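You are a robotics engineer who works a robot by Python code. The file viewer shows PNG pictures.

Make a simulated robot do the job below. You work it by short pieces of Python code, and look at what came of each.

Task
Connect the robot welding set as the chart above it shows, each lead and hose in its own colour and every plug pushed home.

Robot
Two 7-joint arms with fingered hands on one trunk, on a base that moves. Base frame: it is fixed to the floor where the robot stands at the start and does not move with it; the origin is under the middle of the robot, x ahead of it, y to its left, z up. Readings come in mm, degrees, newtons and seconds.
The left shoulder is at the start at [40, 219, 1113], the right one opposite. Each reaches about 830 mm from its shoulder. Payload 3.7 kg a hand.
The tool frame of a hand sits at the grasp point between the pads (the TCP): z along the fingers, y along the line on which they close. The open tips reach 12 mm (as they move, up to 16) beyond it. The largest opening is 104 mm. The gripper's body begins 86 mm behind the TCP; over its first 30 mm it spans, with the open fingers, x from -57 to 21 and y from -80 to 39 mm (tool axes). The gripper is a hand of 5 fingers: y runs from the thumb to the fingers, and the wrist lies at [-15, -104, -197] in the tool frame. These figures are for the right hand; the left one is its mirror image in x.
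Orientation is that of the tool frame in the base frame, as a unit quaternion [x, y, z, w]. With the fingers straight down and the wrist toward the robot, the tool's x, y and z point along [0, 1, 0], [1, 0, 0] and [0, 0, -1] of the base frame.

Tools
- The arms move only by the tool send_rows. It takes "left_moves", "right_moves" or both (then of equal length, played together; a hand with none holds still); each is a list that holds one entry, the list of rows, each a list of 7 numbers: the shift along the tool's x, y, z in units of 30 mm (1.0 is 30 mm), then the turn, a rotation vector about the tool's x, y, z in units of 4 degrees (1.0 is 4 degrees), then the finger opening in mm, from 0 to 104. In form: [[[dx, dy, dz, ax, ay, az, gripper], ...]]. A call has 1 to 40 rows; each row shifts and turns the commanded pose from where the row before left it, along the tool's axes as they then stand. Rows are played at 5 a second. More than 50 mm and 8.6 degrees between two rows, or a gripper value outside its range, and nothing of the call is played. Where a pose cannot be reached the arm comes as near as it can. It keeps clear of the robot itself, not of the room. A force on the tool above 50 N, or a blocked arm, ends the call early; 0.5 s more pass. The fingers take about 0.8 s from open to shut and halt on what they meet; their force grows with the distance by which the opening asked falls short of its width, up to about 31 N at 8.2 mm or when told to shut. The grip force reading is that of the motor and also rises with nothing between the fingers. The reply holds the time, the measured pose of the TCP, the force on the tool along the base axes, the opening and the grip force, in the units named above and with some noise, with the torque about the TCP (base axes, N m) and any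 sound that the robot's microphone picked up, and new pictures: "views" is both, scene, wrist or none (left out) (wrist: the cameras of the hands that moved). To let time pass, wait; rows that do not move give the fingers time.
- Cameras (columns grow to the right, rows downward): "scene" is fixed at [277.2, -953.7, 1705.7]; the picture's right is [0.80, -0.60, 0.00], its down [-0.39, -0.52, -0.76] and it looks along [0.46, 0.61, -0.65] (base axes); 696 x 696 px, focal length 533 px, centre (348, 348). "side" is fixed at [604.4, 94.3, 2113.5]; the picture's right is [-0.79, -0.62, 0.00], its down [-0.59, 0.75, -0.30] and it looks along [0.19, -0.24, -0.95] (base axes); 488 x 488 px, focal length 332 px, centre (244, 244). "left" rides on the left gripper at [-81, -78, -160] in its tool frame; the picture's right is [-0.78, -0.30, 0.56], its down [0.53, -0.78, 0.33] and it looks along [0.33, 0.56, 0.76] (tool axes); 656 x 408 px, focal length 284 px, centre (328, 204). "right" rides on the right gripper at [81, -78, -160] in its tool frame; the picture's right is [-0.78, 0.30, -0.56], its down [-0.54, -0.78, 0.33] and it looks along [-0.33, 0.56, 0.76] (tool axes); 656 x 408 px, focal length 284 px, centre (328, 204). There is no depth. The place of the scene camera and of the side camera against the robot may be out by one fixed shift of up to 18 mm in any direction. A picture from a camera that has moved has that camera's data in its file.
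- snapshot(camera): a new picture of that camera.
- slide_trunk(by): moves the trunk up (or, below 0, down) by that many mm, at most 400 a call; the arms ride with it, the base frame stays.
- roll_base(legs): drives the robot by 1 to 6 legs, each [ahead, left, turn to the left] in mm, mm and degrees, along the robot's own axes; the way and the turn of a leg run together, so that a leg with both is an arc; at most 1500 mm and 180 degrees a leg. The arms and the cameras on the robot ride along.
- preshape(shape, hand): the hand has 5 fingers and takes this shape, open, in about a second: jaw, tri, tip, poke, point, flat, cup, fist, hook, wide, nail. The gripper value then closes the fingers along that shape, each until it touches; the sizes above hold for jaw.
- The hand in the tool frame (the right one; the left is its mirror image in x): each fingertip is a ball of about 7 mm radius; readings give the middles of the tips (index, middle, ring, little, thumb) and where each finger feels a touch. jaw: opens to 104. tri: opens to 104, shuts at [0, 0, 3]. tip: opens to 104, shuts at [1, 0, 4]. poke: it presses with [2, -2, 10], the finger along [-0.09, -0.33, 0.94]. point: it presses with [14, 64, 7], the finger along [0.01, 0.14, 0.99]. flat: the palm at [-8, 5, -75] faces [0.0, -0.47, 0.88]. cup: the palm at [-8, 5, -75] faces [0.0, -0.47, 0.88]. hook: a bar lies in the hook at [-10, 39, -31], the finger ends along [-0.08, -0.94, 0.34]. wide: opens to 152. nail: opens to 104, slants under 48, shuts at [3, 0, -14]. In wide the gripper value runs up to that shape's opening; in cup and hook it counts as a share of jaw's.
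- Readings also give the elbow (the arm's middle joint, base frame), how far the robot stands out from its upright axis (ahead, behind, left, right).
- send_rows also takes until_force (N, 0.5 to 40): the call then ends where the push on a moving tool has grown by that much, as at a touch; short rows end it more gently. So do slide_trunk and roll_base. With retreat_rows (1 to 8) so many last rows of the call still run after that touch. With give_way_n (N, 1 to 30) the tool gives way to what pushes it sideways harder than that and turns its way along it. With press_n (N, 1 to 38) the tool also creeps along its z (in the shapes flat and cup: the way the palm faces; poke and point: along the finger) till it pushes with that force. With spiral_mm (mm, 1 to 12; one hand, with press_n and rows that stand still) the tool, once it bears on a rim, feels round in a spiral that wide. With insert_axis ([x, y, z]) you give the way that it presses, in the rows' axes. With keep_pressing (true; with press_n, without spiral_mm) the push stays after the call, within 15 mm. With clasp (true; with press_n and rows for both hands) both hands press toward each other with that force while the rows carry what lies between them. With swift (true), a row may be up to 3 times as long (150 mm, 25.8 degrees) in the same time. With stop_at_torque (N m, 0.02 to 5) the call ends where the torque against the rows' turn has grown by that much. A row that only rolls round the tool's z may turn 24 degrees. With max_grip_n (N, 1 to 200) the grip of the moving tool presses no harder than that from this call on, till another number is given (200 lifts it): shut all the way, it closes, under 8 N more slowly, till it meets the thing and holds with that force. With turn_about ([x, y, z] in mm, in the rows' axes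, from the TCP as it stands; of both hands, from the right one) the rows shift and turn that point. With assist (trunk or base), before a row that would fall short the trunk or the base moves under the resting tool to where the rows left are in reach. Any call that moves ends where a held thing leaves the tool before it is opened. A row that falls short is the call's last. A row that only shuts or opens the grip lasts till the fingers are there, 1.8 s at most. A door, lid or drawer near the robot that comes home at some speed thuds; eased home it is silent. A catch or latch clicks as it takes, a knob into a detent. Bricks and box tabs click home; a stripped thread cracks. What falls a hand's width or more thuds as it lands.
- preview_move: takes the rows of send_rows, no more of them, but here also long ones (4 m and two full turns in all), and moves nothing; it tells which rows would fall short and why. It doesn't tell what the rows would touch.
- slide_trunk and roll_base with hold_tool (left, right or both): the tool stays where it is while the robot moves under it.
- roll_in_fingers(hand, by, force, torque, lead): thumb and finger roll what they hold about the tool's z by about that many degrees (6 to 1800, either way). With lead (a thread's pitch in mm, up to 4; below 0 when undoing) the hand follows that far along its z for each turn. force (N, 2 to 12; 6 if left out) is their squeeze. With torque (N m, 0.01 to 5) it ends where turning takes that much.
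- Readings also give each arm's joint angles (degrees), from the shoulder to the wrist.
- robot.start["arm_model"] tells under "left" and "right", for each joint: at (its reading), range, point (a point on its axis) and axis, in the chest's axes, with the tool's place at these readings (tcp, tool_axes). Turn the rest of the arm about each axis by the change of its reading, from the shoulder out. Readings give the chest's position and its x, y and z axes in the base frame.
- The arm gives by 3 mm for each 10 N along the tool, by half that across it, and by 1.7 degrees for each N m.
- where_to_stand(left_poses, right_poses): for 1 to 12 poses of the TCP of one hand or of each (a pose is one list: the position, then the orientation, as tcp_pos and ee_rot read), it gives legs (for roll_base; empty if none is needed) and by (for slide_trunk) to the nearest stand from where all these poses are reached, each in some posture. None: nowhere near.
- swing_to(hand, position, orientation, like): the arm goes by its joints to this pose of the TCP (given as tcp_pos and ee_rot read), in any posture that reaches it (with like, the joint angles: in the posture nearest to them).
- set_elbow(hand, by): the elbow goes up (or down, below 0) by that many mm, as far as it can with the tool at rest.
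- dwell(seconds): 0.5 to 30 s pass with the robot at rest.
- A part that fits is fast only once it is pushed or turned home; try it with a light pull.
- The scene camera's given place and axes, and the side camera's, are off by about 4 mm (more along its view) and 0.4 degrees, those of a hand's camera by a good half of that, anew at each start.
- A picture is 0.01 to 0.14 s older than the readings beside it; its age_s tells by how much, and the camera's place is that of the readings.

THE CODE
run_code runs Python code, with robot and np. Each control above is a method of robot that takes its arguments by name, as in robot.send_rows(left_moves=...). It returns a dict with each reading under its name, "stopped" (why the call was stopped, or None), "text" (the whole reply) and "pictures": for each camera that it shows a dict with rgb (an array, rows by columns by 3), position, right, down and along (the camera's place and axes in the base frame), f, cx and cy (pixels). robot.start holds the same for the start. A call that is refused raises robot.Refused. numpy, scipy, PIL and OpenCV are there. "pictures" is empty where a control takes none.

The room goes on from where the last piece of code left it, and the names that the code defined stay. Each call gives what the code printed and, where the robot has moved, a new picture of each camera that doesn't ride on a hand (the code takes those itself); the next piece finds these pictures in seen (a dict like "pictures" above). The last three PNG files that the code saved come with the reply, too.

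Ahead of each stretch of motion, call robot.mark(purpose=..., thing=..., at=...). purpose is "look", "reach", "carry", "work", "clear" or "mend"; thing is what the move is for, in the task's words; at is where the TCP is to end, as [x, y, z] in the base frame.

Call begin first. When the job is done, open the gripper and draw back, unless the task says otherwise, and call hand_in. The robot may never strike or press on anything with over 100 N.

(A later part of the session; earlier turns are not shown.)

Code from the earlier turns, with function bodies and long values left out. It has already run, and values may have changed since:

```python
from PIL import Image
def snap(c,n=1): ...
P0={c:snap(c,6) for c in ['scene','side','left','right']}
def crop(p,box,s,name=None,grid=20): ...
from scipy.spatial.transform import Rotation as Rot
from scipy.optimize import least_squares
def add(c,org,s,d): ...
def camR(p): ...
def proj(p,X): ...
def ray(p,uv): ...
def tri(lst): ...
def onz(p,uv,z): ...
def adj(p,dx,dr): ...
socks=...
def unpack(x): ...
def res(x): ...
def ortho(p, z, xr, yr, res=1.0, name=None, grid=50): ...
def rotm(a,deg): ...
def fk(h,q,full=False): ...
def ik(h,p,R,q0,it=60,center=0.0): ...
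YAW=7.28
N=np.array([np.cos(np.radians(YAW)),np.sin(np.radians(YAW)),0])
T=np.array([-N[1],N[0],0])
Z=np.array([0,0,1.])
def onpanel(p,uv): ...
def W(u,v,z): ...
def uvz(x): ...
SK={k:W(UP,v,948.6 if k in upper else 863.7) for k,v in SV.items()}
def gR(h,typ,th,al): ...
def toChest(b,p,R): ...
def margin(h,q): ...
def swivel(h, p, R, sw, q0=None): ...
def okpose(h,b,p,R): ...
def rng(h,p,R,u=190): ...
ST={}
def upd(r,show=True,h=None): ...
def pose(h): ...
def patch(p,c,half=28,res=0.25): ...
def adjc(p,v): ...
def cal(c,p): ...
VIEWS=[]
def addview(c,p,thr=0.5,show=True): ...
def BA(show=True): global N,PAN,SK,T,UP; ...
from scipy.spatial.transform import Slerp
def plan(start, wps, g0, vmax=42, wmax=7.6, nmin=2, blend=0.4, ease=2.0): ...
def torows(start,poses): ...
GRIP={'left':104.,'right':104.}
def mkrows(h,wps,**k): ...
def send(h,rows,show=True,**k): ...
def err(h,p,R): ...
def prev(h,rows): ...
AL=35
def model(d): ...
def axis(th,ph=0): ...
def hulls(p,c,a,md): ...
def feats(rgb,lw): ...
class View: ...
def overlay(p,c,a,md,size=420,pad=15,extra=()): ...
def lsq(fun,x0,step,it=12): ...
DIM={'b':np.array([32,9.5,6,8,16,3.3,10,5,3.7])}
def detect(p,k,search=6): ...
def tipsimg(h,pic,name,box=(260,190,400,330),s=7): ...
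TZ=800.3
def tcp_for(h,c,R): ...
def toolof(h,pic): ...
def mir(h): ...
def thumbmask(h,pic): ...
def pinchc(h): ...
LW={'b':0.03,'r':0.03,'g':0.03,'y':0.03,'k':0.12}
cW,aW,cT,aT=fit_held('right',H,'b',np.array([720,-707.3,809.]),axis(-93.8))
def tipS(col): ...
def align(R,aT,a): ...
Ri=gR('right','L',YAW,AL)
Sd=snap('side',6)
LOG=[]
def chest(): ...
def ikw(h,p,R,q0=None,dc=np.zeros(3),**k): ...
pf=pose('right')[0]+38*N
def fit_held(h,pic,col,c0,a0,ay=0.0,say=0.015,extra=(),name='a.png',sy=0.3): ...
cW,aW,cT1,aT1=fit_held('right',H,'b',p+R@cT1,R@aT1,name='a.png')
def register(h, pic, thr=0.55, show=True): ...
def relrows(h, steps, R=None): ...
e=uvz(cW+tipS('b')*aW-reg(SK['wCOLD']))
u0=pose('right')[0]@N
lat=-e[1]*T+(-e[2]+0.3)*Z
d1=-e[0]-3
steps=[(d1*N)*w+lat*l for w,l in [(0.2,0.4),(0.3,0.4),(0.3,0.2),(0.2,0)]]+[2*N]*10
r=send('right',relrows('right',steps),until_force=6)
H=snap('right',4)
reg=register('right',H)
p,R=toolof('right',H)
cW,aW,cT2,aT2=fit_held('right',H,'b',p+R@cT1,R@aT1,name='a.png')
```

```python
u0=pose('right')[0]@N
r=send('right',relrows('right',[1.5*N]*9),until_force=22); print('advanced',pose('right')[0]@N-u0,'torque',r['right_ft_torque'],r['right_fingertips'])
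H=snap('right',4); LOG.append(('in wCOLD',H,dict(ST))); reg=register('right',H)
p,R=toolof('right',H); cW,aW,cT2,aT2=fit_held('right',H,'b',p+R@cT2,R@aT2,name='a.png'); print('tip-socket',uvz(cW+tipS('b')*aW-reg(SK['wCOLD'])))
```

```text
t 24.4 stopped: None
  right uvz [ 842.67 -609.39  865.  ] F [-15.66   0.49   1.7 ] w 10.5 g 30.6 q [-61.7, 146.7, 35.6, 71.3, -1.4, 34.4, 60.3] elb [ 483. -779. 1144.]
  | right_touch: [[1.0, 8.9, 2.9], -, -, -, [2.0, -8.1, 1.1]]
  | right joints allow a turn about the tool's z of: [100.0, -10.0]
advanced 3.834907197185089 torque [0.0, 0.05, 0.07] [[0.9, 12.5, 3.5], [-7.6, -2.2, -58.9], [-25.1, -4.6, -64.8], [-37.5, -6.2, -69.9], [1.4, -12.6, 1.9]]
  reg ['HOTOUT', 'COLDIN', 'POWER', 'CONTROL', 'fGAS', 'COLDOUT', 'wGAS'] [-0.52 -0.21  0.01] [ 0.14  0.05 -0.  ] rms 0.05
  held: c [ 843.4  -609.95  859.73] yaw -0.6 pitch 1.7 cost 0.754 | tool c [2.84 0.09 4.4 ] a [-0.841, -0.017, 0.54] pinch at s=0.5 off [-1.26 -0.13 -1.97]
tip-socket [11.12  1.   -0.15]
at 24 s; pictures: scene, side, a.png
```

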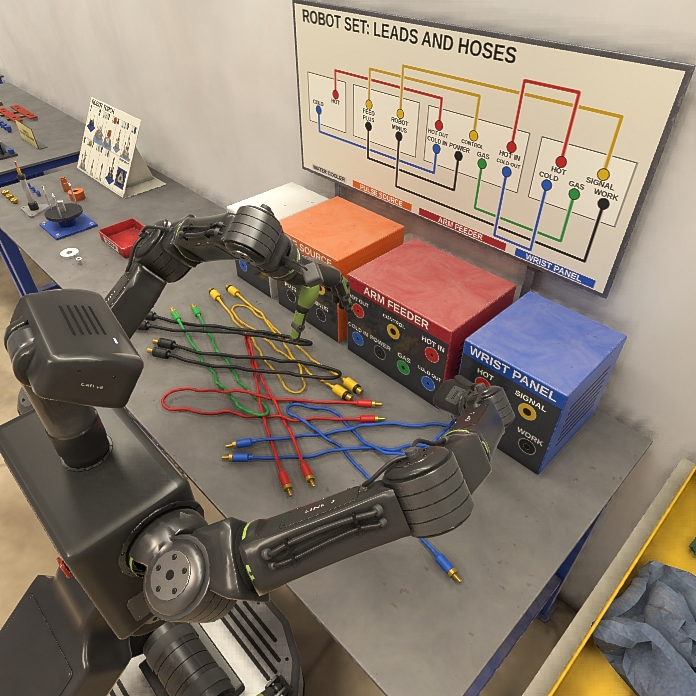

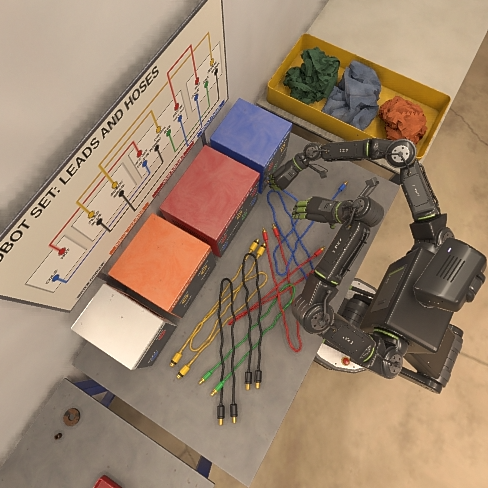

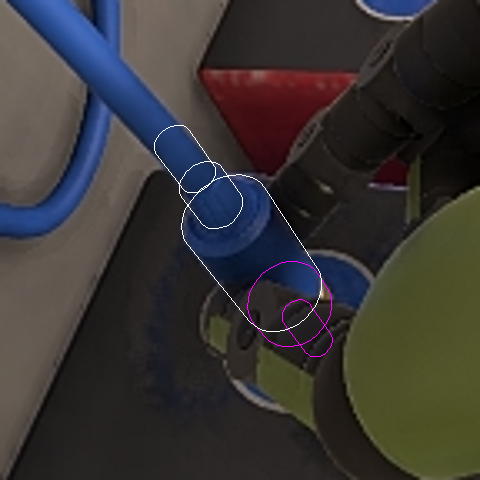

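```python
u0=pose('right')[0]@N
r=send('right',relrows('right',[1.5*N]*6),until_force=12); print('advanced',pose('right')[0]@N-u0,'torque',r['right_ft_torque'],r['right_fingertips'])
H=snap('right',4); LOG.append(('in wCOLD',H,dict(ST))); reg=register('right',H)
p,R=toolof('right',H); cW,aW,cT2,aT2=fit_held('right',H,'b',p+R@cT2,R@aT2,name=None); print('tip-socket',uvz(cW+tipS('b')*aW-reg(SK['wCOLD'])))
Sd=snap('side',6); L=snap('left',4)
Image.fromarray(np.hstack([overlay(q,cW,aW,model(DIM['b']),size=450,pad=30,extra=[SK['wCOLD']]) for q in [cal('right',H),cal('side',Sd),cal('left',L)]])).save('a.png')
```

```text
t 25.9 stopped: None
  right uvz [ 849.22 -609.42  866.2 ] F [-21.03  -2.05   3.2 ] w 10.7 g 31.7 q [-64.1, 146.3, 39.4, 68.5, -6.3, 36.1, 63.6] elb [ 487. -781. 1134.]
  | right_touch: [[1.7, 9.0, 3.0], -, -, -, [2.6, -7.5, 1.4]]
  | right joints allow a turn about the tool's z of: [100.0, 0.0]
  | heard: snap
advanced 6.548976476000348 torque [-0.04, 0.06, 0.07] [[2.2, 12.7, 3.8], [-7.6, -2.2, -58.9], [-25.1, -4.6, -64.8], [-37.5, -6.2, -69.9], [2.6, -12.4, 2.1]]
  reg ['HOTOUT', 'COLDIN', 'POWER', 'CONTROL', 'fGAS', 'HOTIN', 'COLDOUT', 'wGAS'] [-0.63  0.26  0.64] [ 0.1   0.04 -0.05] rms 0.06
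  held: c [ 847.18 -609.5   863.53] yaw -0.9 pitch 12.7 cost 0.876 | tool c [3.04 0.25 1.33] a [-0.929, -0.022, 0.368] pinch at s=1.2 off [ 0.47 -0.07  1.18]
tip-socket [14.08  0.8  10.4 ]
at 26 s; pictures: scene, side, a.png
```

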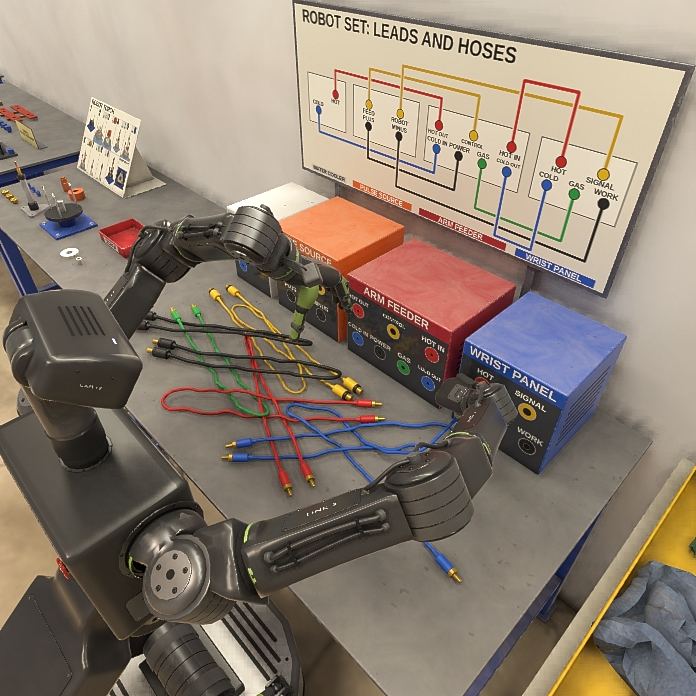

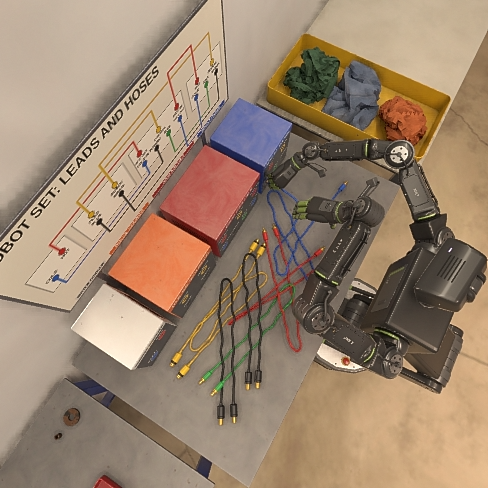

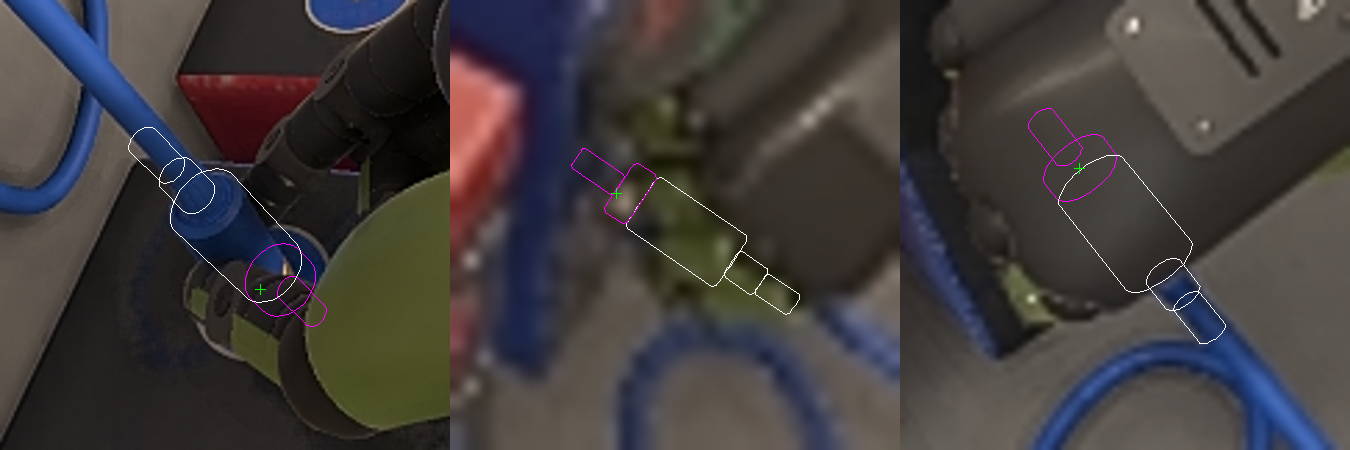

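```python
robot.mark(purpose="work",thing="light pull on blue hose plug",at=list(pose('right')[0]-3*N))
u0=pose('right')[0]@N
r=send('right',relrows('right',[-4*N,-5*N,-4*N,-2.5*N])); print('advanced',pose('right')[0]@N-u0,r['right_fingertips'])
H=snap('right',4); LOG.append(('pull wCOLD',H,dict(ST))); reg=register('right',H)
pc=cal('right',H); Image.fromarray(overlay(pc,reg(SK['wCOLD'])-24*N,N,model(DIM['b']),size=600,pad=10)).save('a.png')
```

```text
t 27.2 stopped: None
  right uvz [ 847.05 -610.66  865.6 ] F [3.4  0.57 1.8 ] w 10.7 g 31.2 q [-62.5, 144.8, 38.7, 72.2, -6.7, 33.3, 63.5] elb [ 480. -789. 1142.]
  | right_touch: [[1.1, 8.7, 4.0], -, -, -, [0.8, -8.8, 1.9]]
  | right joints allow a turn about the tool's z of: [110.0, -10.0]
advanced -2.1739550187353416 [[0.4, 11.6, 4.4], [-7.6, -2.2, -58.9], [-25.1, -4.6, -64.8], [-37.5, -6.2, -69.9], [0.5, -11.9, 2.1]]
  reg ['HOTOUT', 'COLDIN', 'POWER', 'CONTROL', 'fGAS', 'COLDOUT', 'wGAS'] [ 1.23 -0.66 -0.16] [ 0.1   0.06 -0.12] rms 0.05
at 27 s; pictures: scene, side, a.png
```

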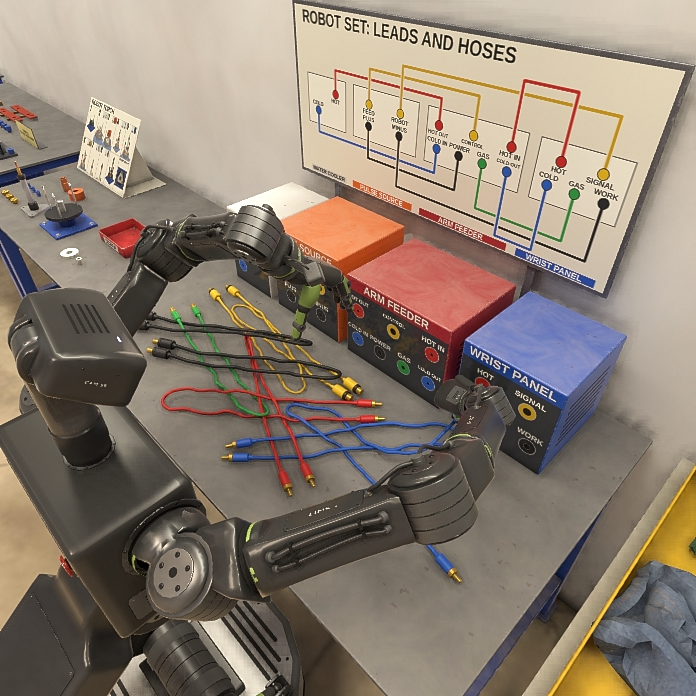

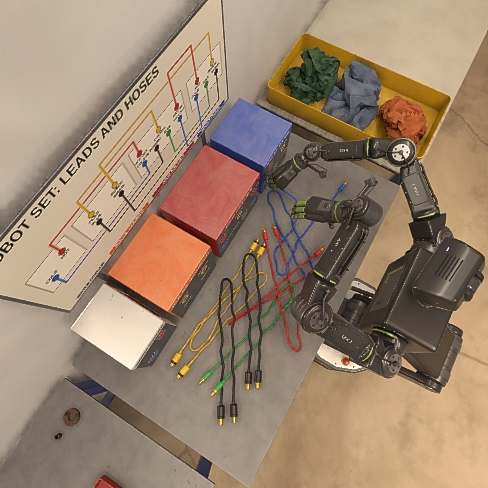

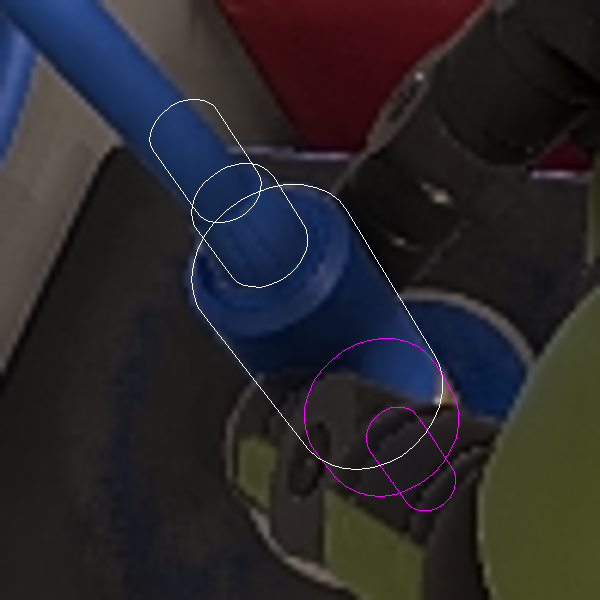

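```python
p,R=pose('right')
Rg=gR('right','L',-80,AL); pm=W(610,-800,930)
robot.mark(purpose="clear",thing="blue hose plug",at=list(pm+120*Z))
rows=[[0,0,0,0,0,0,32.]]; GRIP['right']=32
rows+=mkrows('right',[(p-30*N+42*Z,R,32),(W(740,-660,930),gR('right','L',-15,AL),32),(pm,Rg,32)])
print(len(rows),robot.preview_move(right_moves=[rows])['text'][:100])
r=send('right',rows)
r=upd(robot.slide_trunk(by=120),h='right')
S1=snap('scene',4); Sd=snap('side',4); H=snap('right',3)
a=ortho(cal('side',Sd),809,(400,1000),(-900,500),1.0); b=ortho(cal('side',P0['side']),809,(400,1000),(-900,500),1.0)
Image.fromarray(np.vstack([np.array(a),np.array(b)])).save('a.png'); crop(H,(0,0,656,408),1.5,'b.png',0)
```

```text
16 right hand would fall short: row 8, 10, 11, 12, 13, 14, 15 (row 8: joint 2 at its end (1 is at the s
t 30.0 stopped: None
  right uvz [ 718.33 -684.65  930.  ] F [ 0.03  1.   -0.5 ] w 31.6 g 0.1 q [-21.1, 146.7, 3.6, 115.1, -45.3, 2.1, 132.8] elb [ 349. -784. 1271.]
  | right hand out of reach, approached as far as the arm can: row 8 (row 8: joint 2 at its end (1 is at the shoulder); short by 9.0 mm and 3.0 degrees)
  | right joints allow a turn about the tool's z of: [0.0, -130.0]
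t 32.1 stopped: None
  right uvz [ 718.14 -684.62 1048.3 ] F [ 0.63 -0.58  0.4 ] w 31.6 g 0.2 q [-20.9, 146.9, 3.4, 115.2, -44.8, 2.1, 132.4] elb [ 348. -787. 1393.]
at 32 s; pictures: scene, side, a.png, b.png
```

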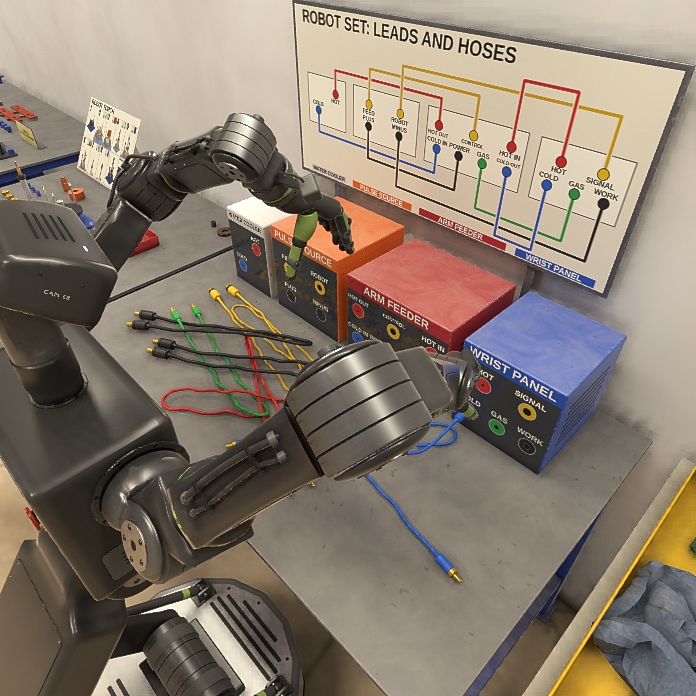

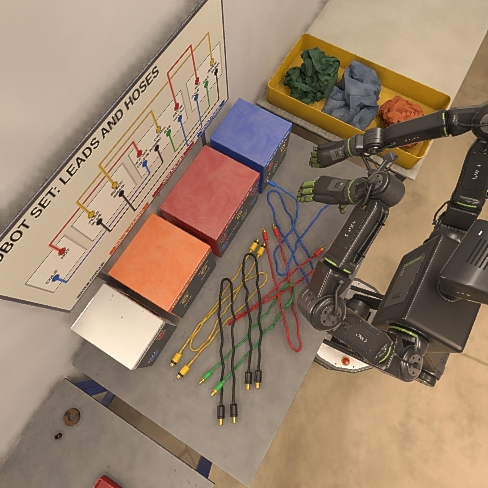

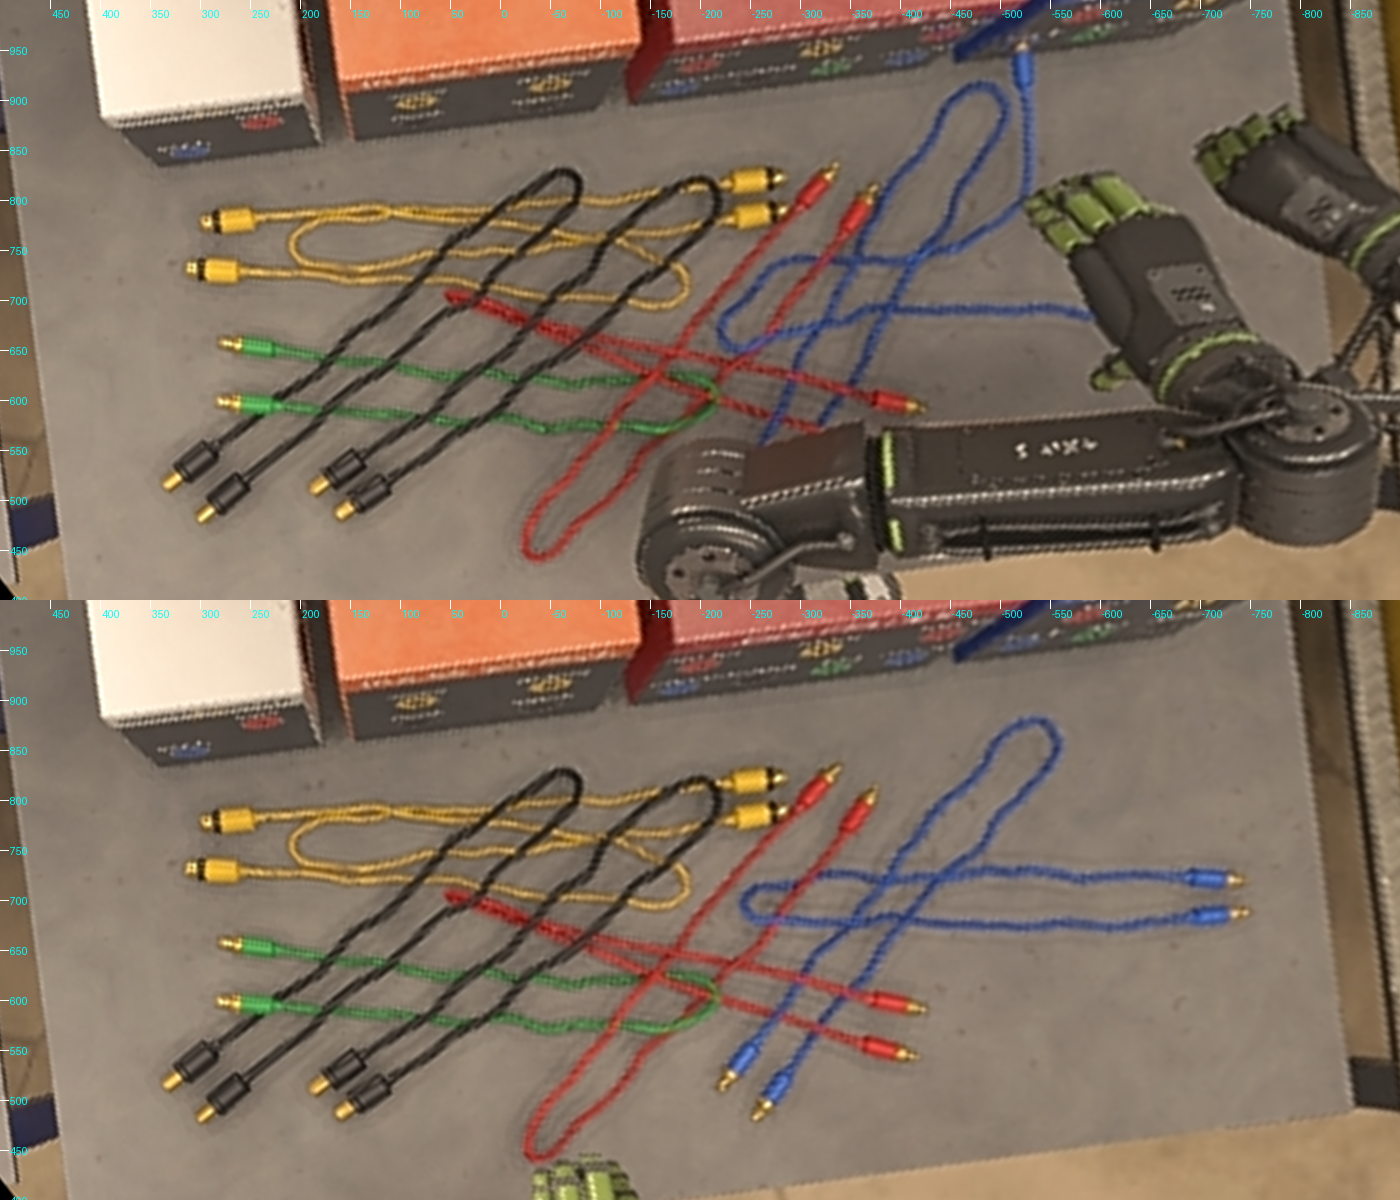

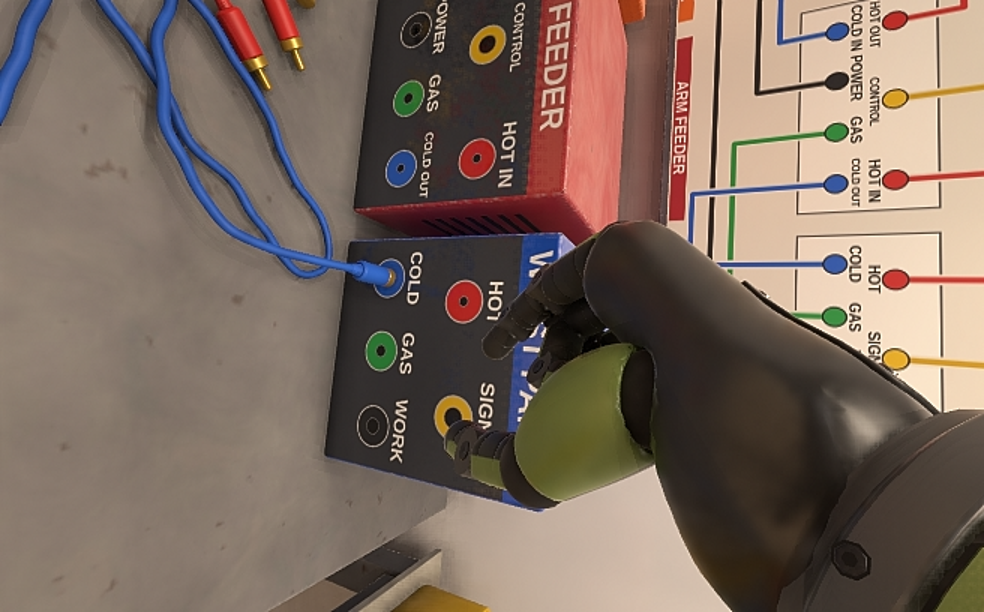

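```python
addview('right',H,0.6); 
def fkw(h,q,full=False):
    o,Rc=chest(); p,R,pts,axs=fk(h,q,True); return Rc@p+o,Rc@R,pts@Rc.T+o
pg=np.array([682,-710,809.]); Vs=[View(cal('scene',S1),pg,axis(-84),model(DIM['b']),pad=12)]
x,c=lsq(lambda x:np.concatenate([v.res(np.r_[x[:2],809],axis(x[2],0),model(DIM['b'])) for v in Vs]),np.r_[pg[:2],-84],[.5,.5,1],20); print(x,c)
q0=np.array(ST['right_joint angles']); Rg=gR('right','L',x[2],AL)
for zt in (960,1040):
  pt=np.r_[x[:2],zt]
  for seed in ([30,60,-30,110,0,0,0],[60,60,-60,110,-60,40,90],[90,60,-90,110,60,-60,60],[20,40,-30,110,90,-70,0],[40,70,-40,120,-100,60,160]):
    q,e=ikw('right',pt,Rg,q0=seed,center=0.3)
    P_=[fkw('right',q0+(q-q0)*s) for s in np.linspace(0,1,9)]
    print(zt,q.round(),round(e,1),'elbow',uvz(P_[-1][2][3]).round()); print('   ',[uvz(a[0]).round().astype(int).tolist() for a in P_])
```

```text
POWER dv 3.8 dz -1.9 s 0.77;   CONTROL dv 3.0 dz -1.1 s 0.73;   fGAS dv 3.0 dz -2.1 s 0.81;   HOTIN dv 2.2 dz -1.4 s 0.85;   COLDOUT dv 2.4 dz -2.2 s 0.82;   wHOT dv 1.0 dz -1.7 s 0.86;   wCOLD dv 1.4 dz -2.4 s 0.70;   wGAS dv 0.9 dz -2.5 s 0.82;   WORK dv 0.4 dz -2.8 s 0.82;
[ 682.16 -693.34  -92.16] 0.10499427837433305
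960 [  69.   71.  -71.  135.   36. -107.   51.] 0.0 elbow [ 349. -908. 1114.]
    [[718, -681, 1049], [729, -740, 1111], [722, -809, 1151], [701, -873, 1156], [676, -914, 1123], [656, -917, 1067], [639, -882, 1011], [618, -827, 972], [589, -774, 960]]
960 [  15.   35.   12.  137. -162.  113.  170.] 54.7 elbow [ 320. -797.  906.]
    [[718, -681, 1049], [676, -703, 1031], [645, -726, 1012], [627, -748, 996], [621, -769, 984], [619, -788, 978], [616, -802, 975], [605, -807, 972], [584, -797, 962]]
960 [  73.   72.  -76.  135.   37. -106.   52.] 0.0 elbow [ 350. -908. 1122.]
    [[718, -681, 1049], [728, -743, 1112], [720, -815, 1152], [697, -879, 1155], [673, -918, 1120], [653, -918, 1063], [638, -881, 1007], [618, -825, 970], [589, -774, 960]]
960 [  70.   71.  -73.  135.   36. -107.   51.] 0.0 elbow [ 350. -908. 1116.]
    [[718, -681, 1049], [729, -741, 1111], [722, -811, 1151], [700, -875, 1156], [675, -915, 1122], [655, -917, 1066], [638, -882, 1010], [618, -827, 972], [589, -774, 960]]
960 [  15.   35.   12.  137. -162.  113.  170.] 54.7 elbow [ 320. -797.  906.]
    [[718, -681, 1049], [676, -703, 1031], [645, -726, 1012], [627, -748, 996], [621, -769, 984], [619, -788, 978], [616, -802, 975], [605, -807, 972], [584, -797, 962]]
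1040 [  94.   71.  -80.  134.   51. -111.   47.] 0.0 elbow [ 356. -907. 1163.]
    [[718, -681, 1049], [730, -749, 1133], [716, -828, 1190], [688, -900, 1200], [662, -938, 1164], [649, -929, 1108], [641, -881, 1059], [622, -820, 1035], [589, -774, 1040]]
1040 [  21.   39.   12.  140. -162.  113.  170.] 65.4 elbow [ 342. -815.  929.]
    [[718, -681, 1049], [675, -702, 1036], [645, -723, 1022], [628, -744, 1012], [624, -765, 1008], [625, -785, 1011], [624, -800, 1019], [614, -809, 1025], [595, -804, 1022]]
1040 [  94.   71.  -81.  134.   51. -111.   48.] 0.0 elbow [ 355. -907. 1164.]
    [[718, -681, 1049], [730, -749, 1133], [716, -829, 1190], [687, -900, 1199], [662, -938, 1164], [649, -929, 1107], [641, -881, 1058], [622, -819, 1035], [589, -774, 1040]]
1040 [  94.   71.  -81.  134.   51. -111.   48.] 0.0 elbow [ 356. -907. 1163.]
    [[718, -681, 1049], [730, -749, 1133], [716, -828, 1190], [688, -900, 1200], [662, -938, 1164], [649, -929, 1108], [641, -881, 1059], [622, -820, 1035], [589, -774, 1040]]
1040 [  21.   39.   12.  140. -162.  113.  170.] 65.4 elbow [ 342. -815.  929.]
    [[718, -681, 1049], [675, -702, 1036], [645, -723, 1022], [628, -744, 1012], [624, -765, 1008], [625, -785, 1011], [624, -800, 1019], [614, -809, 1025], [595, -804, 1022]]
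at 32 s; pictures: none, as the robot has not moved
```

```python
cs,cd=cal('scene',P0['scene']),cal('side',P0['side'])
nrm=np.cross(ray(cs,(696,531)),ray(cs,(549,696)))
for uv in [(268,84),(411,165)]:
    d=ray(cd,uv); X=cd['position']+d*((cs['position']-cd['position'])@nrm)/(d@nrm); print('bin rim',uvz(X))
bB1=np.r_[x[:2],809.]; th=x[2]; pt=tcp_for('right',bB1-2*axis(th),Rg)+85*Z
for seed in ([69,71,-71,135,36,-107,51],[95,70,-100,135,45,-95,55],[115,70,-120,135,55,-85,55]):
    q,e=ikw('right',pt,Rg,q0=seed)
    P_=[fkw('right',q0+(q-q0)*s) for s in np.linspace(0,1,9)]
    print(q.round(),round(e,1),'elbow',uvz(P_[-1][2][3]).round()); print('   ',[uvz(a[0]).round().astype(int).tolist() for a in P_]); print('   el',[uvz(a[2][3]).round().astype(int).tolist() for a in P_])
```

```text
bin rim [ 1128.32 -1077.3    826.  ]
bin rim [ 385.69 -987.38  861.74]
[  61.   69.  -77.  133.   26. -102.   56.] 0.0 elbow [ 351. -904. 1093.]
    [[718, -681, 1049], [727, -746, 1098], [720, -816, 1125], [700, -878, 1118], [677, -915, 1078], [656, -916, 1018], [638, -881, 958], [617, -826, 914], [590, -771, 897]]
   el [[351, -785, 1393], [299, -830, 1375], [257, -867, 1340], [229, -897, 1293], [221, -917, 1239], [231, -928, 1186], [259, -929, 1141], [301, -921, 1108], [351, -904, 1093]]
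[  87.   69. -107.  133.   31.  -97.   65.] 0.0 elbow [ 366. -903. 1139.]
    [[718, -681, 1049], [720, -768, 1103], [701, -850, 1124], [675, -910, 1104], [655, -932, 1050], [644, -912, 984], [635, -860, 930], [617, -805, 899], [590, -771, 897]]
   el [[351, -785, 1393], [286, -831, 1377], [235, -869, 1339], [205, -898, 1286], [201, -919, 1228], [221, -929, 1177], [261, -929, 1141], [313, -920, 1128], [366, -903, 1139]]
[ 105.   66. -128.  133.   34.  -92.   72.] 0.0 elbow [ 379. -896. 1178.]
    [[718, -681, 1049], [713, -783, 1104], [687, -870, 1117], [660, -922, 1083], [647, -926, 1019], [645, -884, 953], [640, -823, 906], [621, -776, 886], [590, -771, 897]]
   el [[351, -785, 1393], [276, -833, 1377], [220, -873, 1333], [191, -902, 1273], [194, -921, 1211], [226, -930, 1162], [276, -928, 1138], [332, -916, 1143], [379, -896, 1178]]
at 32 s; pictures: none, as the robot has not moved
```

```python
robot.mark(purpose="reach",thing="blue hose, second plug",at=list(pt-85*Z))
r=upd(robot.swing_to(hand='right',position=list(map(float,pt)),orientation=list(Rot.from_matrix(Rg).as_quat()),like=[87,69,-107,133,31,-97,65]),h='right'); err('right',pt,Rg)
DIM['b']=np.array([32,8.8,8,8.3,15,3.5,10.5,4.5,3.5])
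def fit_table(h,pic,col,c0,th0,name='a.png',freez=True,mask=None,pad=6):
    pc=cal(h,pic); md=model(DIM[col]); z0=TZ+DIM[col][1]; x=np.r_[c0[:2],z0,th0]
    for rep in range(2):
        V=View(pc,x[:3],axis(x[3]),md,LW[col],mask,pad=pad if rep==0 else 3.5)
        x,c=lsq(lambda x:np.r_[V.res(x[:3],axis(x[3]),md),np.repeat((x[2]-z0)/1.5,25)],x,[.4,.4,.4,1],15)
    print('  table: c',x[:3],'uv',uvz(x[:3]),'th %.1f cost %.2f'%(x[3],c))
    if name: Image.fromarray(overlay(pc,x[:3],axis(x[3]),md,size=500,pad=35)).save(name)
    return x[:3],x[3]
H=snap('right',4); LOG.append(('above bB1',H,dict(ST))); c,th=fit_table('right',H,'b',bB1,th); print(uvz(toolof('right',H)[0]-pose('right')[0]))
```

```text
t 36.2 stopped: None
  right uvz [ 588.74 -771.83  897.4 ] F [-0.41 -0.05 -0.2 ] w 31.6 g 0.0 q [83.1, 69.1, -101.8, 133.1, 30.0, -98.2, 63.8] elb [ 364. -906. 1134.]
  err uvz [-1.47 -1.18  0.58] rot [ 0.09 -0.11  0.24]
  table: c [ 679.7  -693.87  809.11] uv [ 586.29 -774.41  809.11] th -92.2 cost 0.18
[ 0.5   0.8  -0.39]
at 36 s; pictures: scene, side, a.png
```

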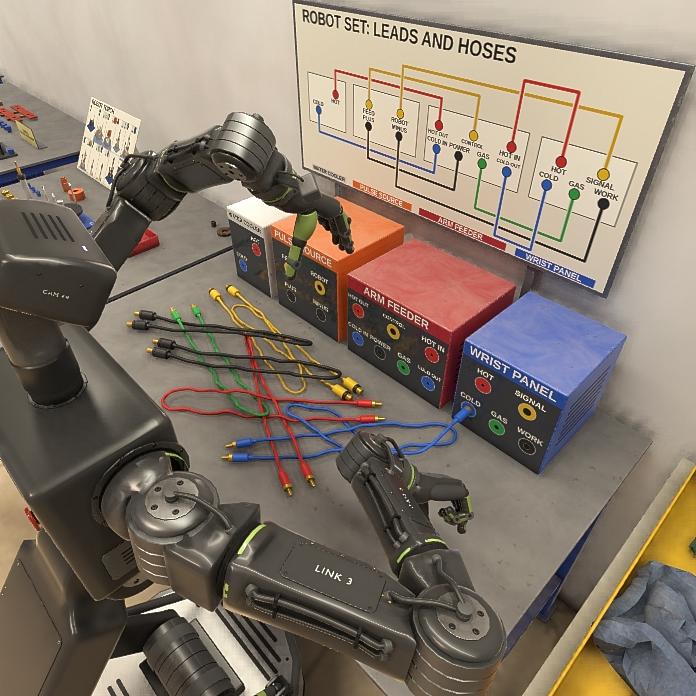

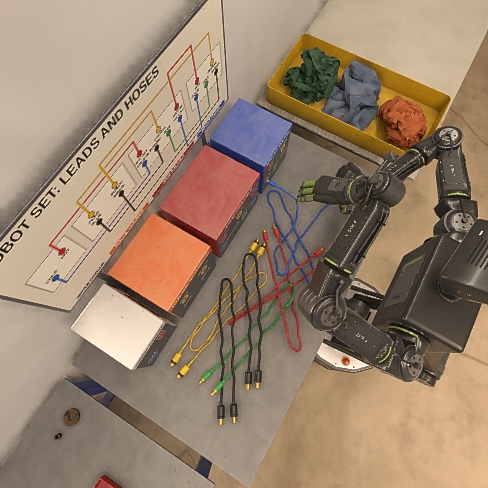

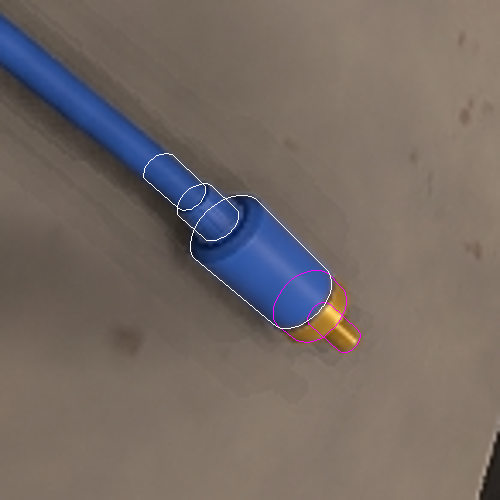

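```python
def pose(h):
    return toolof(h,robot.snapshot(camera=h)['pictures'][h])
def safe(h,rows):
    for i in range(0,min(len(rows),40),40):
        t=robot.preview_move(**{h+'_moves':[rows[:40]]})['text']
        if not t.startswith('every row'): print('PREVIEW:',t.split('\n')[0][:400]); return False
    return True
PINCH=np.array([0.4,-0.5,2.9])
HELD={}
def grab(h,typ,col,c,th,w,al=None,back=2,dz=0.6,side=0.0):
    Rg=gR(h,typ,th,al or AL); pt=tcp_for(h,c-back*axis(th)+dz*Z,Rg)+side*Rg[:,1]
    p,R=pose(h); hgt=p[2]-pt[2]
    if hgt>50:
        rows=mkrows(h,[(pt+30*Z,Rg,w)],vmax=30,ease=1); r=send(h,rows,show=False)
    r=send(h,mkrows(h,[(pt+0.5*(min(hgt,30))*Z,Rg,w),(pt,Rg,w)],vmax=10,ease=1),until_force=4); err(h,pt,Rg)
    H=snap(h,3); LOG.append(('open '+col,H,dict(ST))); p,R=toolof(h,H)
    HELD[h]=dict(col=col,typ=typ,cT=R.T@(c-p),aT=R.T@axis(th),al=al or AL)
    return r,H,pt,Rg
def close(h):
    r=send(h,[[0,0,0,0,0,0,0.]]); print('  tips',np.array(r[h+'_fingertips'])[[0,4]].tolist())
    H=snap(h,3); LOG.append(('closed',H,dict(ST))); return r,H
r,H,pt,Rg=grab('right','L','b',c,th,30)
Ho=H
if not r['stopped']:
    r,H=close('right'); p,R=toolof('right',H)
    cW,aW,cT,aT=fit_held('right',H,'b',c,axis(th),name=None)
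    Image.fromarray(np.hstack([overlay(cal('right',Ho),c,axis(th),model(DIM['b']),size=480,pad=12),overlay(cal('right',H),cW,aW,model(DIM['b']),size=480,pad=12)])).save('a.png')
```

```text
t 38.6 stopped: None
  right uvz [ 587.89 -771.41  812.6 ] F [ 0.63 -1.39 -0.5 ] w 30.2 g 0.1 q [73.1, 64.4, -108.0, 125.7, 19.4, -92.7, 72.7] elb [ 380. -893. 1105.]
  | right joints allow a turn about the tool's z of: [30.0, -240.0]
  err uvz [0.66 0.44 1.35] rot [ 0.1  -0.01 -0.06]
t 40.1 stopped: None
  right uvz [ 587.76 -771.6   812.9 ] F [-0.26 -0.47 -0.5 ] w 9.6 g 30.9 q [73.1, 64.4, -108.0, 125.7, 19.4, -92.7, 72.7] elb [ 380. -893. 1105.]
  | left_mean force: [0.0, -0.11, -0.06]
  | right_mean force: [0.04, -0.12, 0.0]
  | right_touch: [[1.2, 9.2, 4.2], -, -, -, [0.3, -8.1, 1.9]]
  | right joints allow a turn about the tool's z of: [30.0, -240.0]
  tips [[1.5, 12.6, 3.7], [0.2, -12.1, 1.9]]
  held: c [ 587.54 -774.68  810.03] yaw -100.8 pitch 1.2 cost 0.608 | tool c [-0.77  0.21  5.24] a [-0.832, -0.02, 0.555] pinch at s=-2.7 off [-0.63 -0.02 -0.94]
at 40 s; pictures: scene, side, a.png
```

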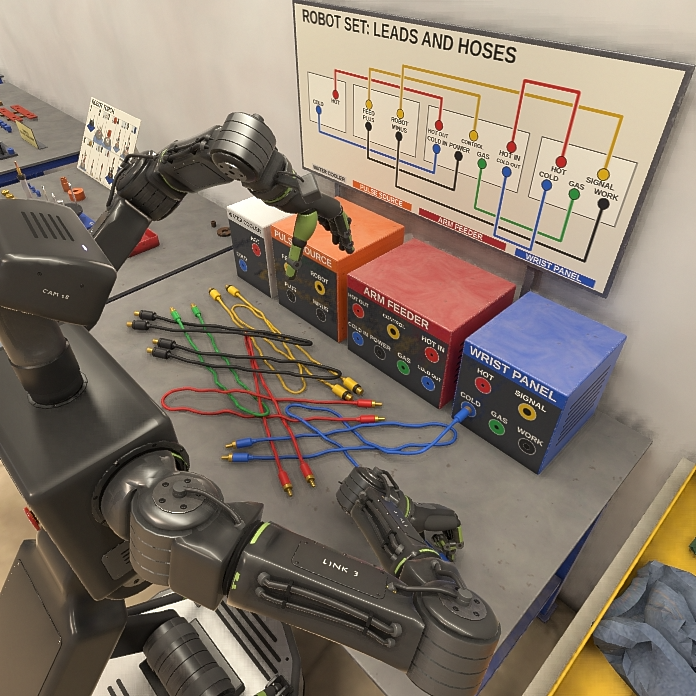

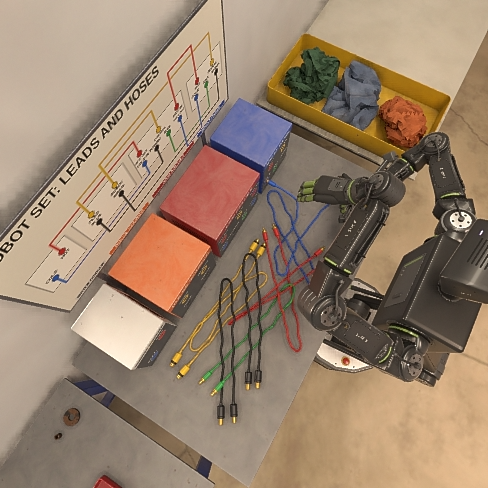

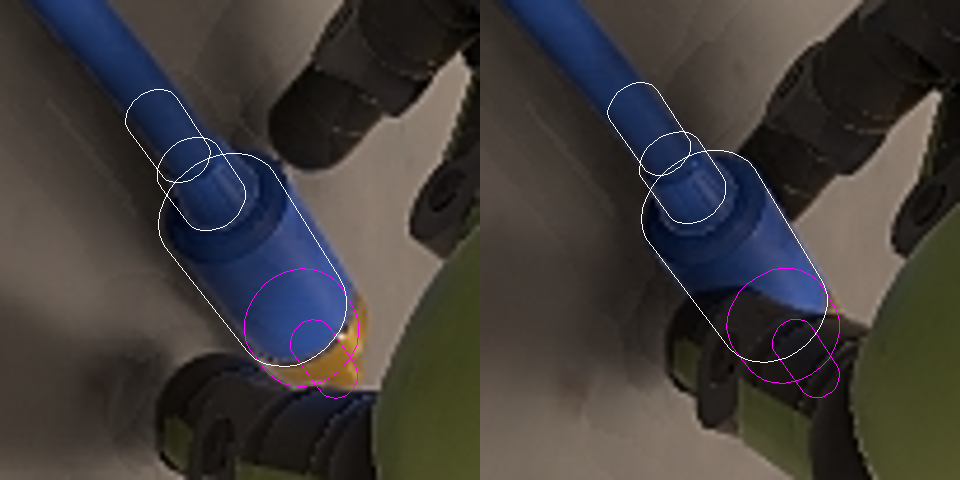

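```python
HELD['right'].update(cT=cT,aT=aT)
def preins(h,k,gap=18):
    d=HELD[h]; Ri=gR(h,d['typ'],YAW,d['al']); return SK[k]-N*(gap+tipS(d['col']))-Ri@d['cT'],Ri
def aim(h,k,name='a.png',**kw):
    d=HELD[h]; H=snap(h,4); LOG.append(('pre '+k,H,dict(ST))); reg=register(h,H); p,R=toolof(h,H)
    cW,aW,cT,aT=fit_held(h,H,d['col'],p+R@d['cT'],R@d['aT'],name=None,**kw); d.update(cT=cT,aT=aT)
    e=uvz(cW+tipS(d['col'])*aW-reg(SK[k])); print('  tip-socket',e); d.update(e=e,reg=reg,aW=aW)
    if name: Image.fromarray(np.hstack([overlay(cal(h,H),cW,aW,model(DIM[d['col']]),size=408,pad=12),H['rgb']])).save(name)
    return e
pi_,Ri=preins('right','COLDOUT'); p,R=pose('right')
robot.mark(purpose="carry",thing="blue hose plug to ARM FEEDER COLD OUT",at=list(SK['COLDOUT']-26*N))
rows=mkrows('right',[(p+70*Z+15*N+15*T,R,0),(W(740,-560,905),gR('right','L',-20,AL),0),(pi_-18*N+8*Z,Ri,0),(pi_,Ri,0)],vmax=36,wmax=7)
if safe('right',rows):
    r=send('right',rows); err('right',pi_,Ri); e=aim('right','COLDOUT')
```

```text
t 44.5 stopped: None
  right uvz [ 813.38 -502.52  865.6 ] F [-0.67 -0.52  0.1 ] w 9.4 g 30.5 q [89.2, 36.0, -109.8, 82.2, 107.1, -21.8, -68.0] elb [ 502. -790. 1137.]
  | right_touch: [[1.1, 9.1, 3.7], -, -, -, [2.9, -7.6, 2.9]]
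  | right joints allow a turn about the tool's z of: [0.0, -160.0]
  err uvz [ 0.92 -0.52 -0.64] rot [-0.24  0.23  0.09]
  reg ['ROBOT', 'MINUS', 'HOTOUT', 'COLDIN', 'POWER'] [-0.74  0.76  0.09] [-0.03  0.01  0.01] rms 0.07
  held: c [ 813.1  -501.98  859.88] yaw -1.9 pitch 2.5 cost 0.527 | tool c [1.57 0.13 4.48] a [-0.845, -0.034, 0.534] pinch at s=-0.9 off [-0.3  -0.02 -0.48]
  tip-socket [-18.89  -2.68   0.43]
at 45 s; pictures: scene, side, a.png
```

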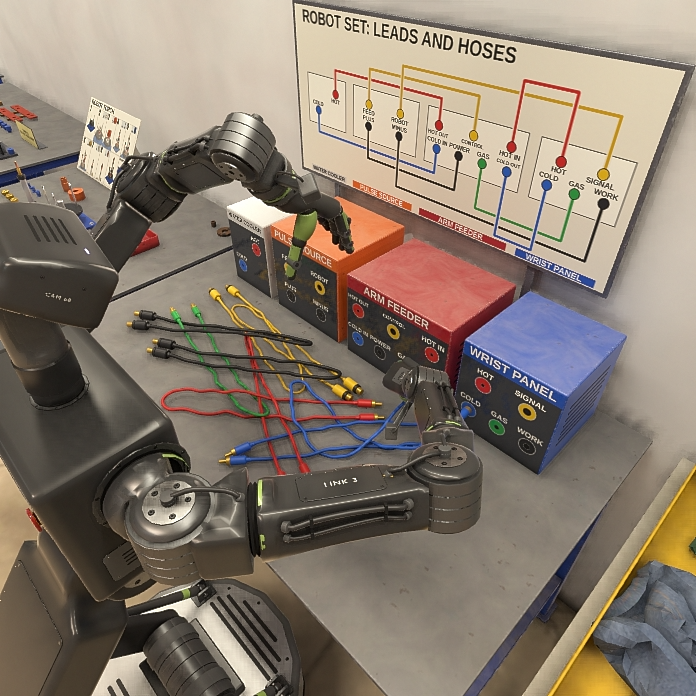

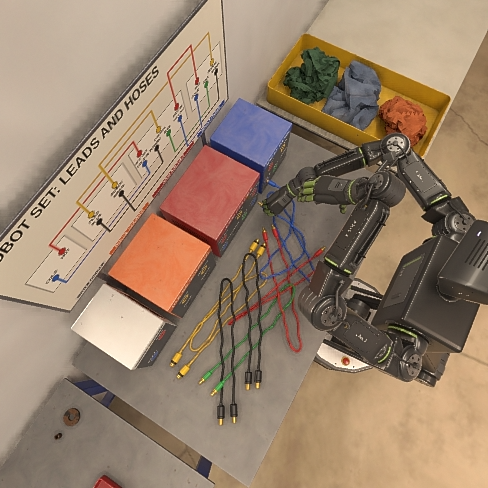

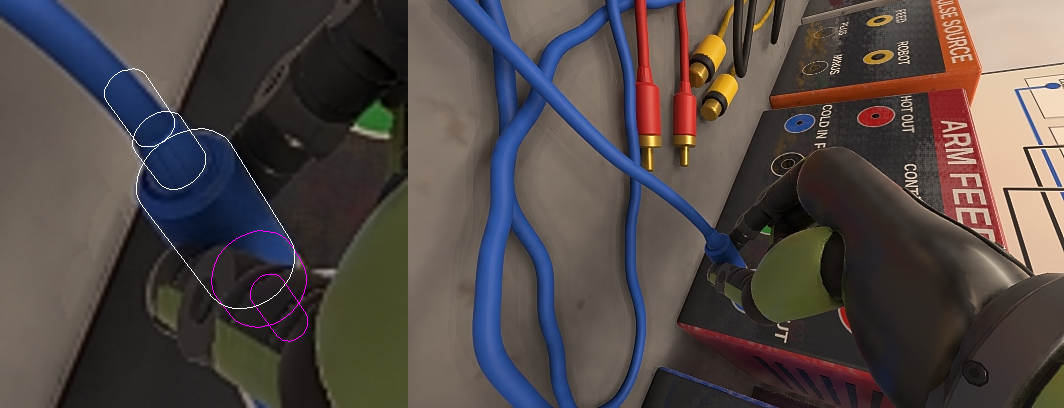

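```python
def sidecheck(h,k,cams_=('side',),name='a.png',size=450):
    d=HELD[h]; ims=[]
    p,R=pose(h); c=p+R@d['cT']; a=R@d['aT']; c=c-(d['reg'](SK[k])-SK[k])
    for cm in cams_:
        q=cal(cm,snap(cm,8)); ims.append(overlay(q,c,a,model(DIM[d['col']]),size=size,pad=22,extra=[SK[k]]))
    Image.fromarray(np.hstack(ims)).save(name)
sidecheck('right','COLDOUT',('side','left','scene'))
```

```text
at 48 s; pictures: a.png
```

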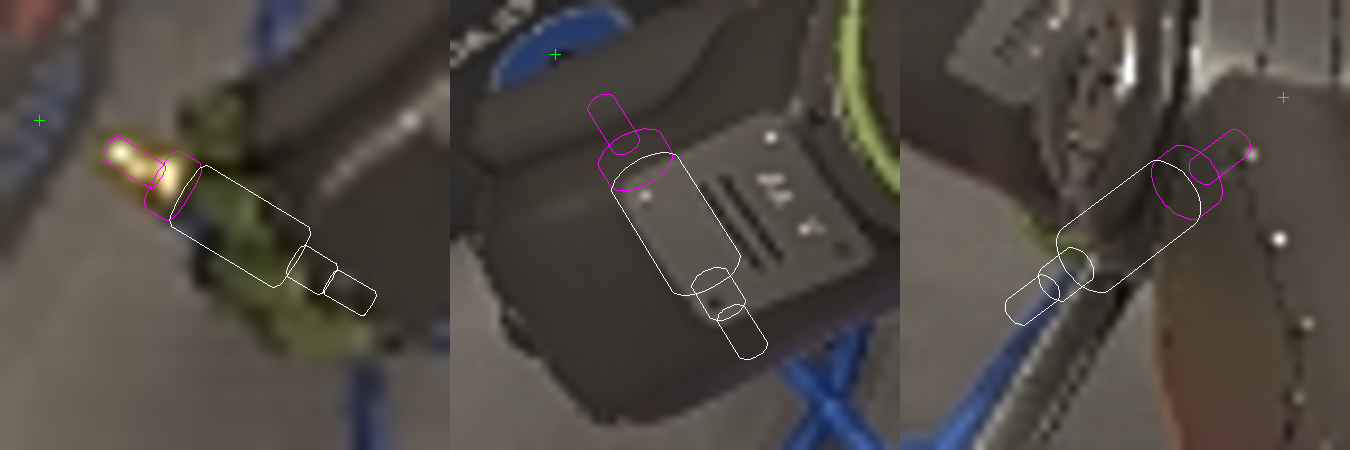

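```python
def Fu(h): return np.array(ST[h+'_contact_force'])@N
def enter(h,k,depth=8.0,gain=0.7,off=(0,0)):
    d=HELD[h]; p,R=pose(h); tS=tipS(d['col']); tipT=d['cT']+tS*d['aT']; S_=d['reg'](SK[k])+off[0]*T+off[1]*Z
    R2=align(R,d['aT'],(gain*N+(1-gain)*(R@d['aT']))/np.linalg.norm(gain*N+(1-gain)*(R@d['aT'])))
    d['S']=S_; d['tipT']=tipT
    robot.mark(purpose="work",thing="push plug into "+k,at=list(S_+DIM[d['col']][4]*N-R2@tipT))
    tip0=p+R@tipT; e=uvz(tip0-S_); sl=Slerp([0,1],Rot.from_matrix([R,R2])); poses=[]
    for w,l in [(0.2,0.45),(0.5,0.85),(0.8,1),(1,1)]:
        Rk=sl(l).as_matrix(); tip=S_+(e[0]+(-3-e[0])*w)*N+(1-l)*(e[1]*T+e[2]*Z); poses.append((tip-Rk@tipT,Rk,0))
    n=int(np.ceil((depth+3)/2.2))
    for i in range(n): poses.append((S_+(-3+(depth+3)*(i+1)/n)*N-R2@tipT,R2,0))
    r=send(h,torows((p,R),poses),until_force=5); return r,depth_now(h)
def depth_now(h):
    d=HELD[h]; p,R=pose(h); e=uvz(p+R@d['tipT']-d['S']); print('  depth/offset by hand pose',e); return e[0]
def seat(h,k,fmax=25,extra=12.5):
    d=HELD[h]; dep=depth_now(h); L=DIM[d['col']][4]-dep+extra+min(0,Fu(h))*0.5; n=int(np.ceil(L/2.5))
    r=send(h,relrows(h,[L/n*N]*n),until_force=float(np.clip(fmax+min(0,Fu(h)),5,40))); depth_now(h)
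    return r,('snap' in r['text'] or 'click' in r['text'])
def tug(h,k,f=5):
    robot.mark(purpose="work",thing="light pull on the plug in "+k,at=list(pose(h)[0]-2*N))
    L=(f-Fu(h))*0.56+0.5; r=send(h,relrows(h,[-L*w*N for w in (0.3,0.35,0.25,0.1)])); dep=depth_now(h); return r,dep
r,dep=enter('right','COLDOUT')
if dep>4:
    r,ok=seat('right','COLDOUT')
    if ok: r,dep=tug('right','COLDOUT')
H=snap('right',3); reg=register('right',H); Image.fromarray(overlay(cal('right',H),reg(SK['COLDOUT'])-24*N,N,model(DIM['b']),size=408,pad=10)).save('a.png')
```

```text
t 50.1 stopped: stopped in row 8 (right hand): the force on the tool changed by as much as was asked; the commanded pose now lies on the row's line, as far along as the tool got
  right uvz [ 829.19 -500.31  865.4 ] F [-2.47  0.42  0.5 ] w 9.4 g 30.5 q [85.6, 33.6, -103.4, 75.0, 112.4, -28.0, -76.3] elb [ 506. -774. 1120.]
  | right_touch: [[1.1, 8.6, 3.9], -, -, -, [0.2, -8.2, 2.7]]
  | right joints allow a turn about the tool's z of: [10.0, -130.0]
  | stopped in row 8 (right hand): the force on the tool changed by as much as was asked; the commanded pose now lies on the row's line, as far along as the tool got
  depth/offset by hand pose [-1.59 -0.74  0.61]
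  reg ['ROBOT', 'MINUS', 'HOTOUT', 'COLDIN', 'POWER'] [-0.01 -0.27  0.65] [0.08 0.   0.03] rms 0.05
at 50 s; pictures: scene, side, a.png
```

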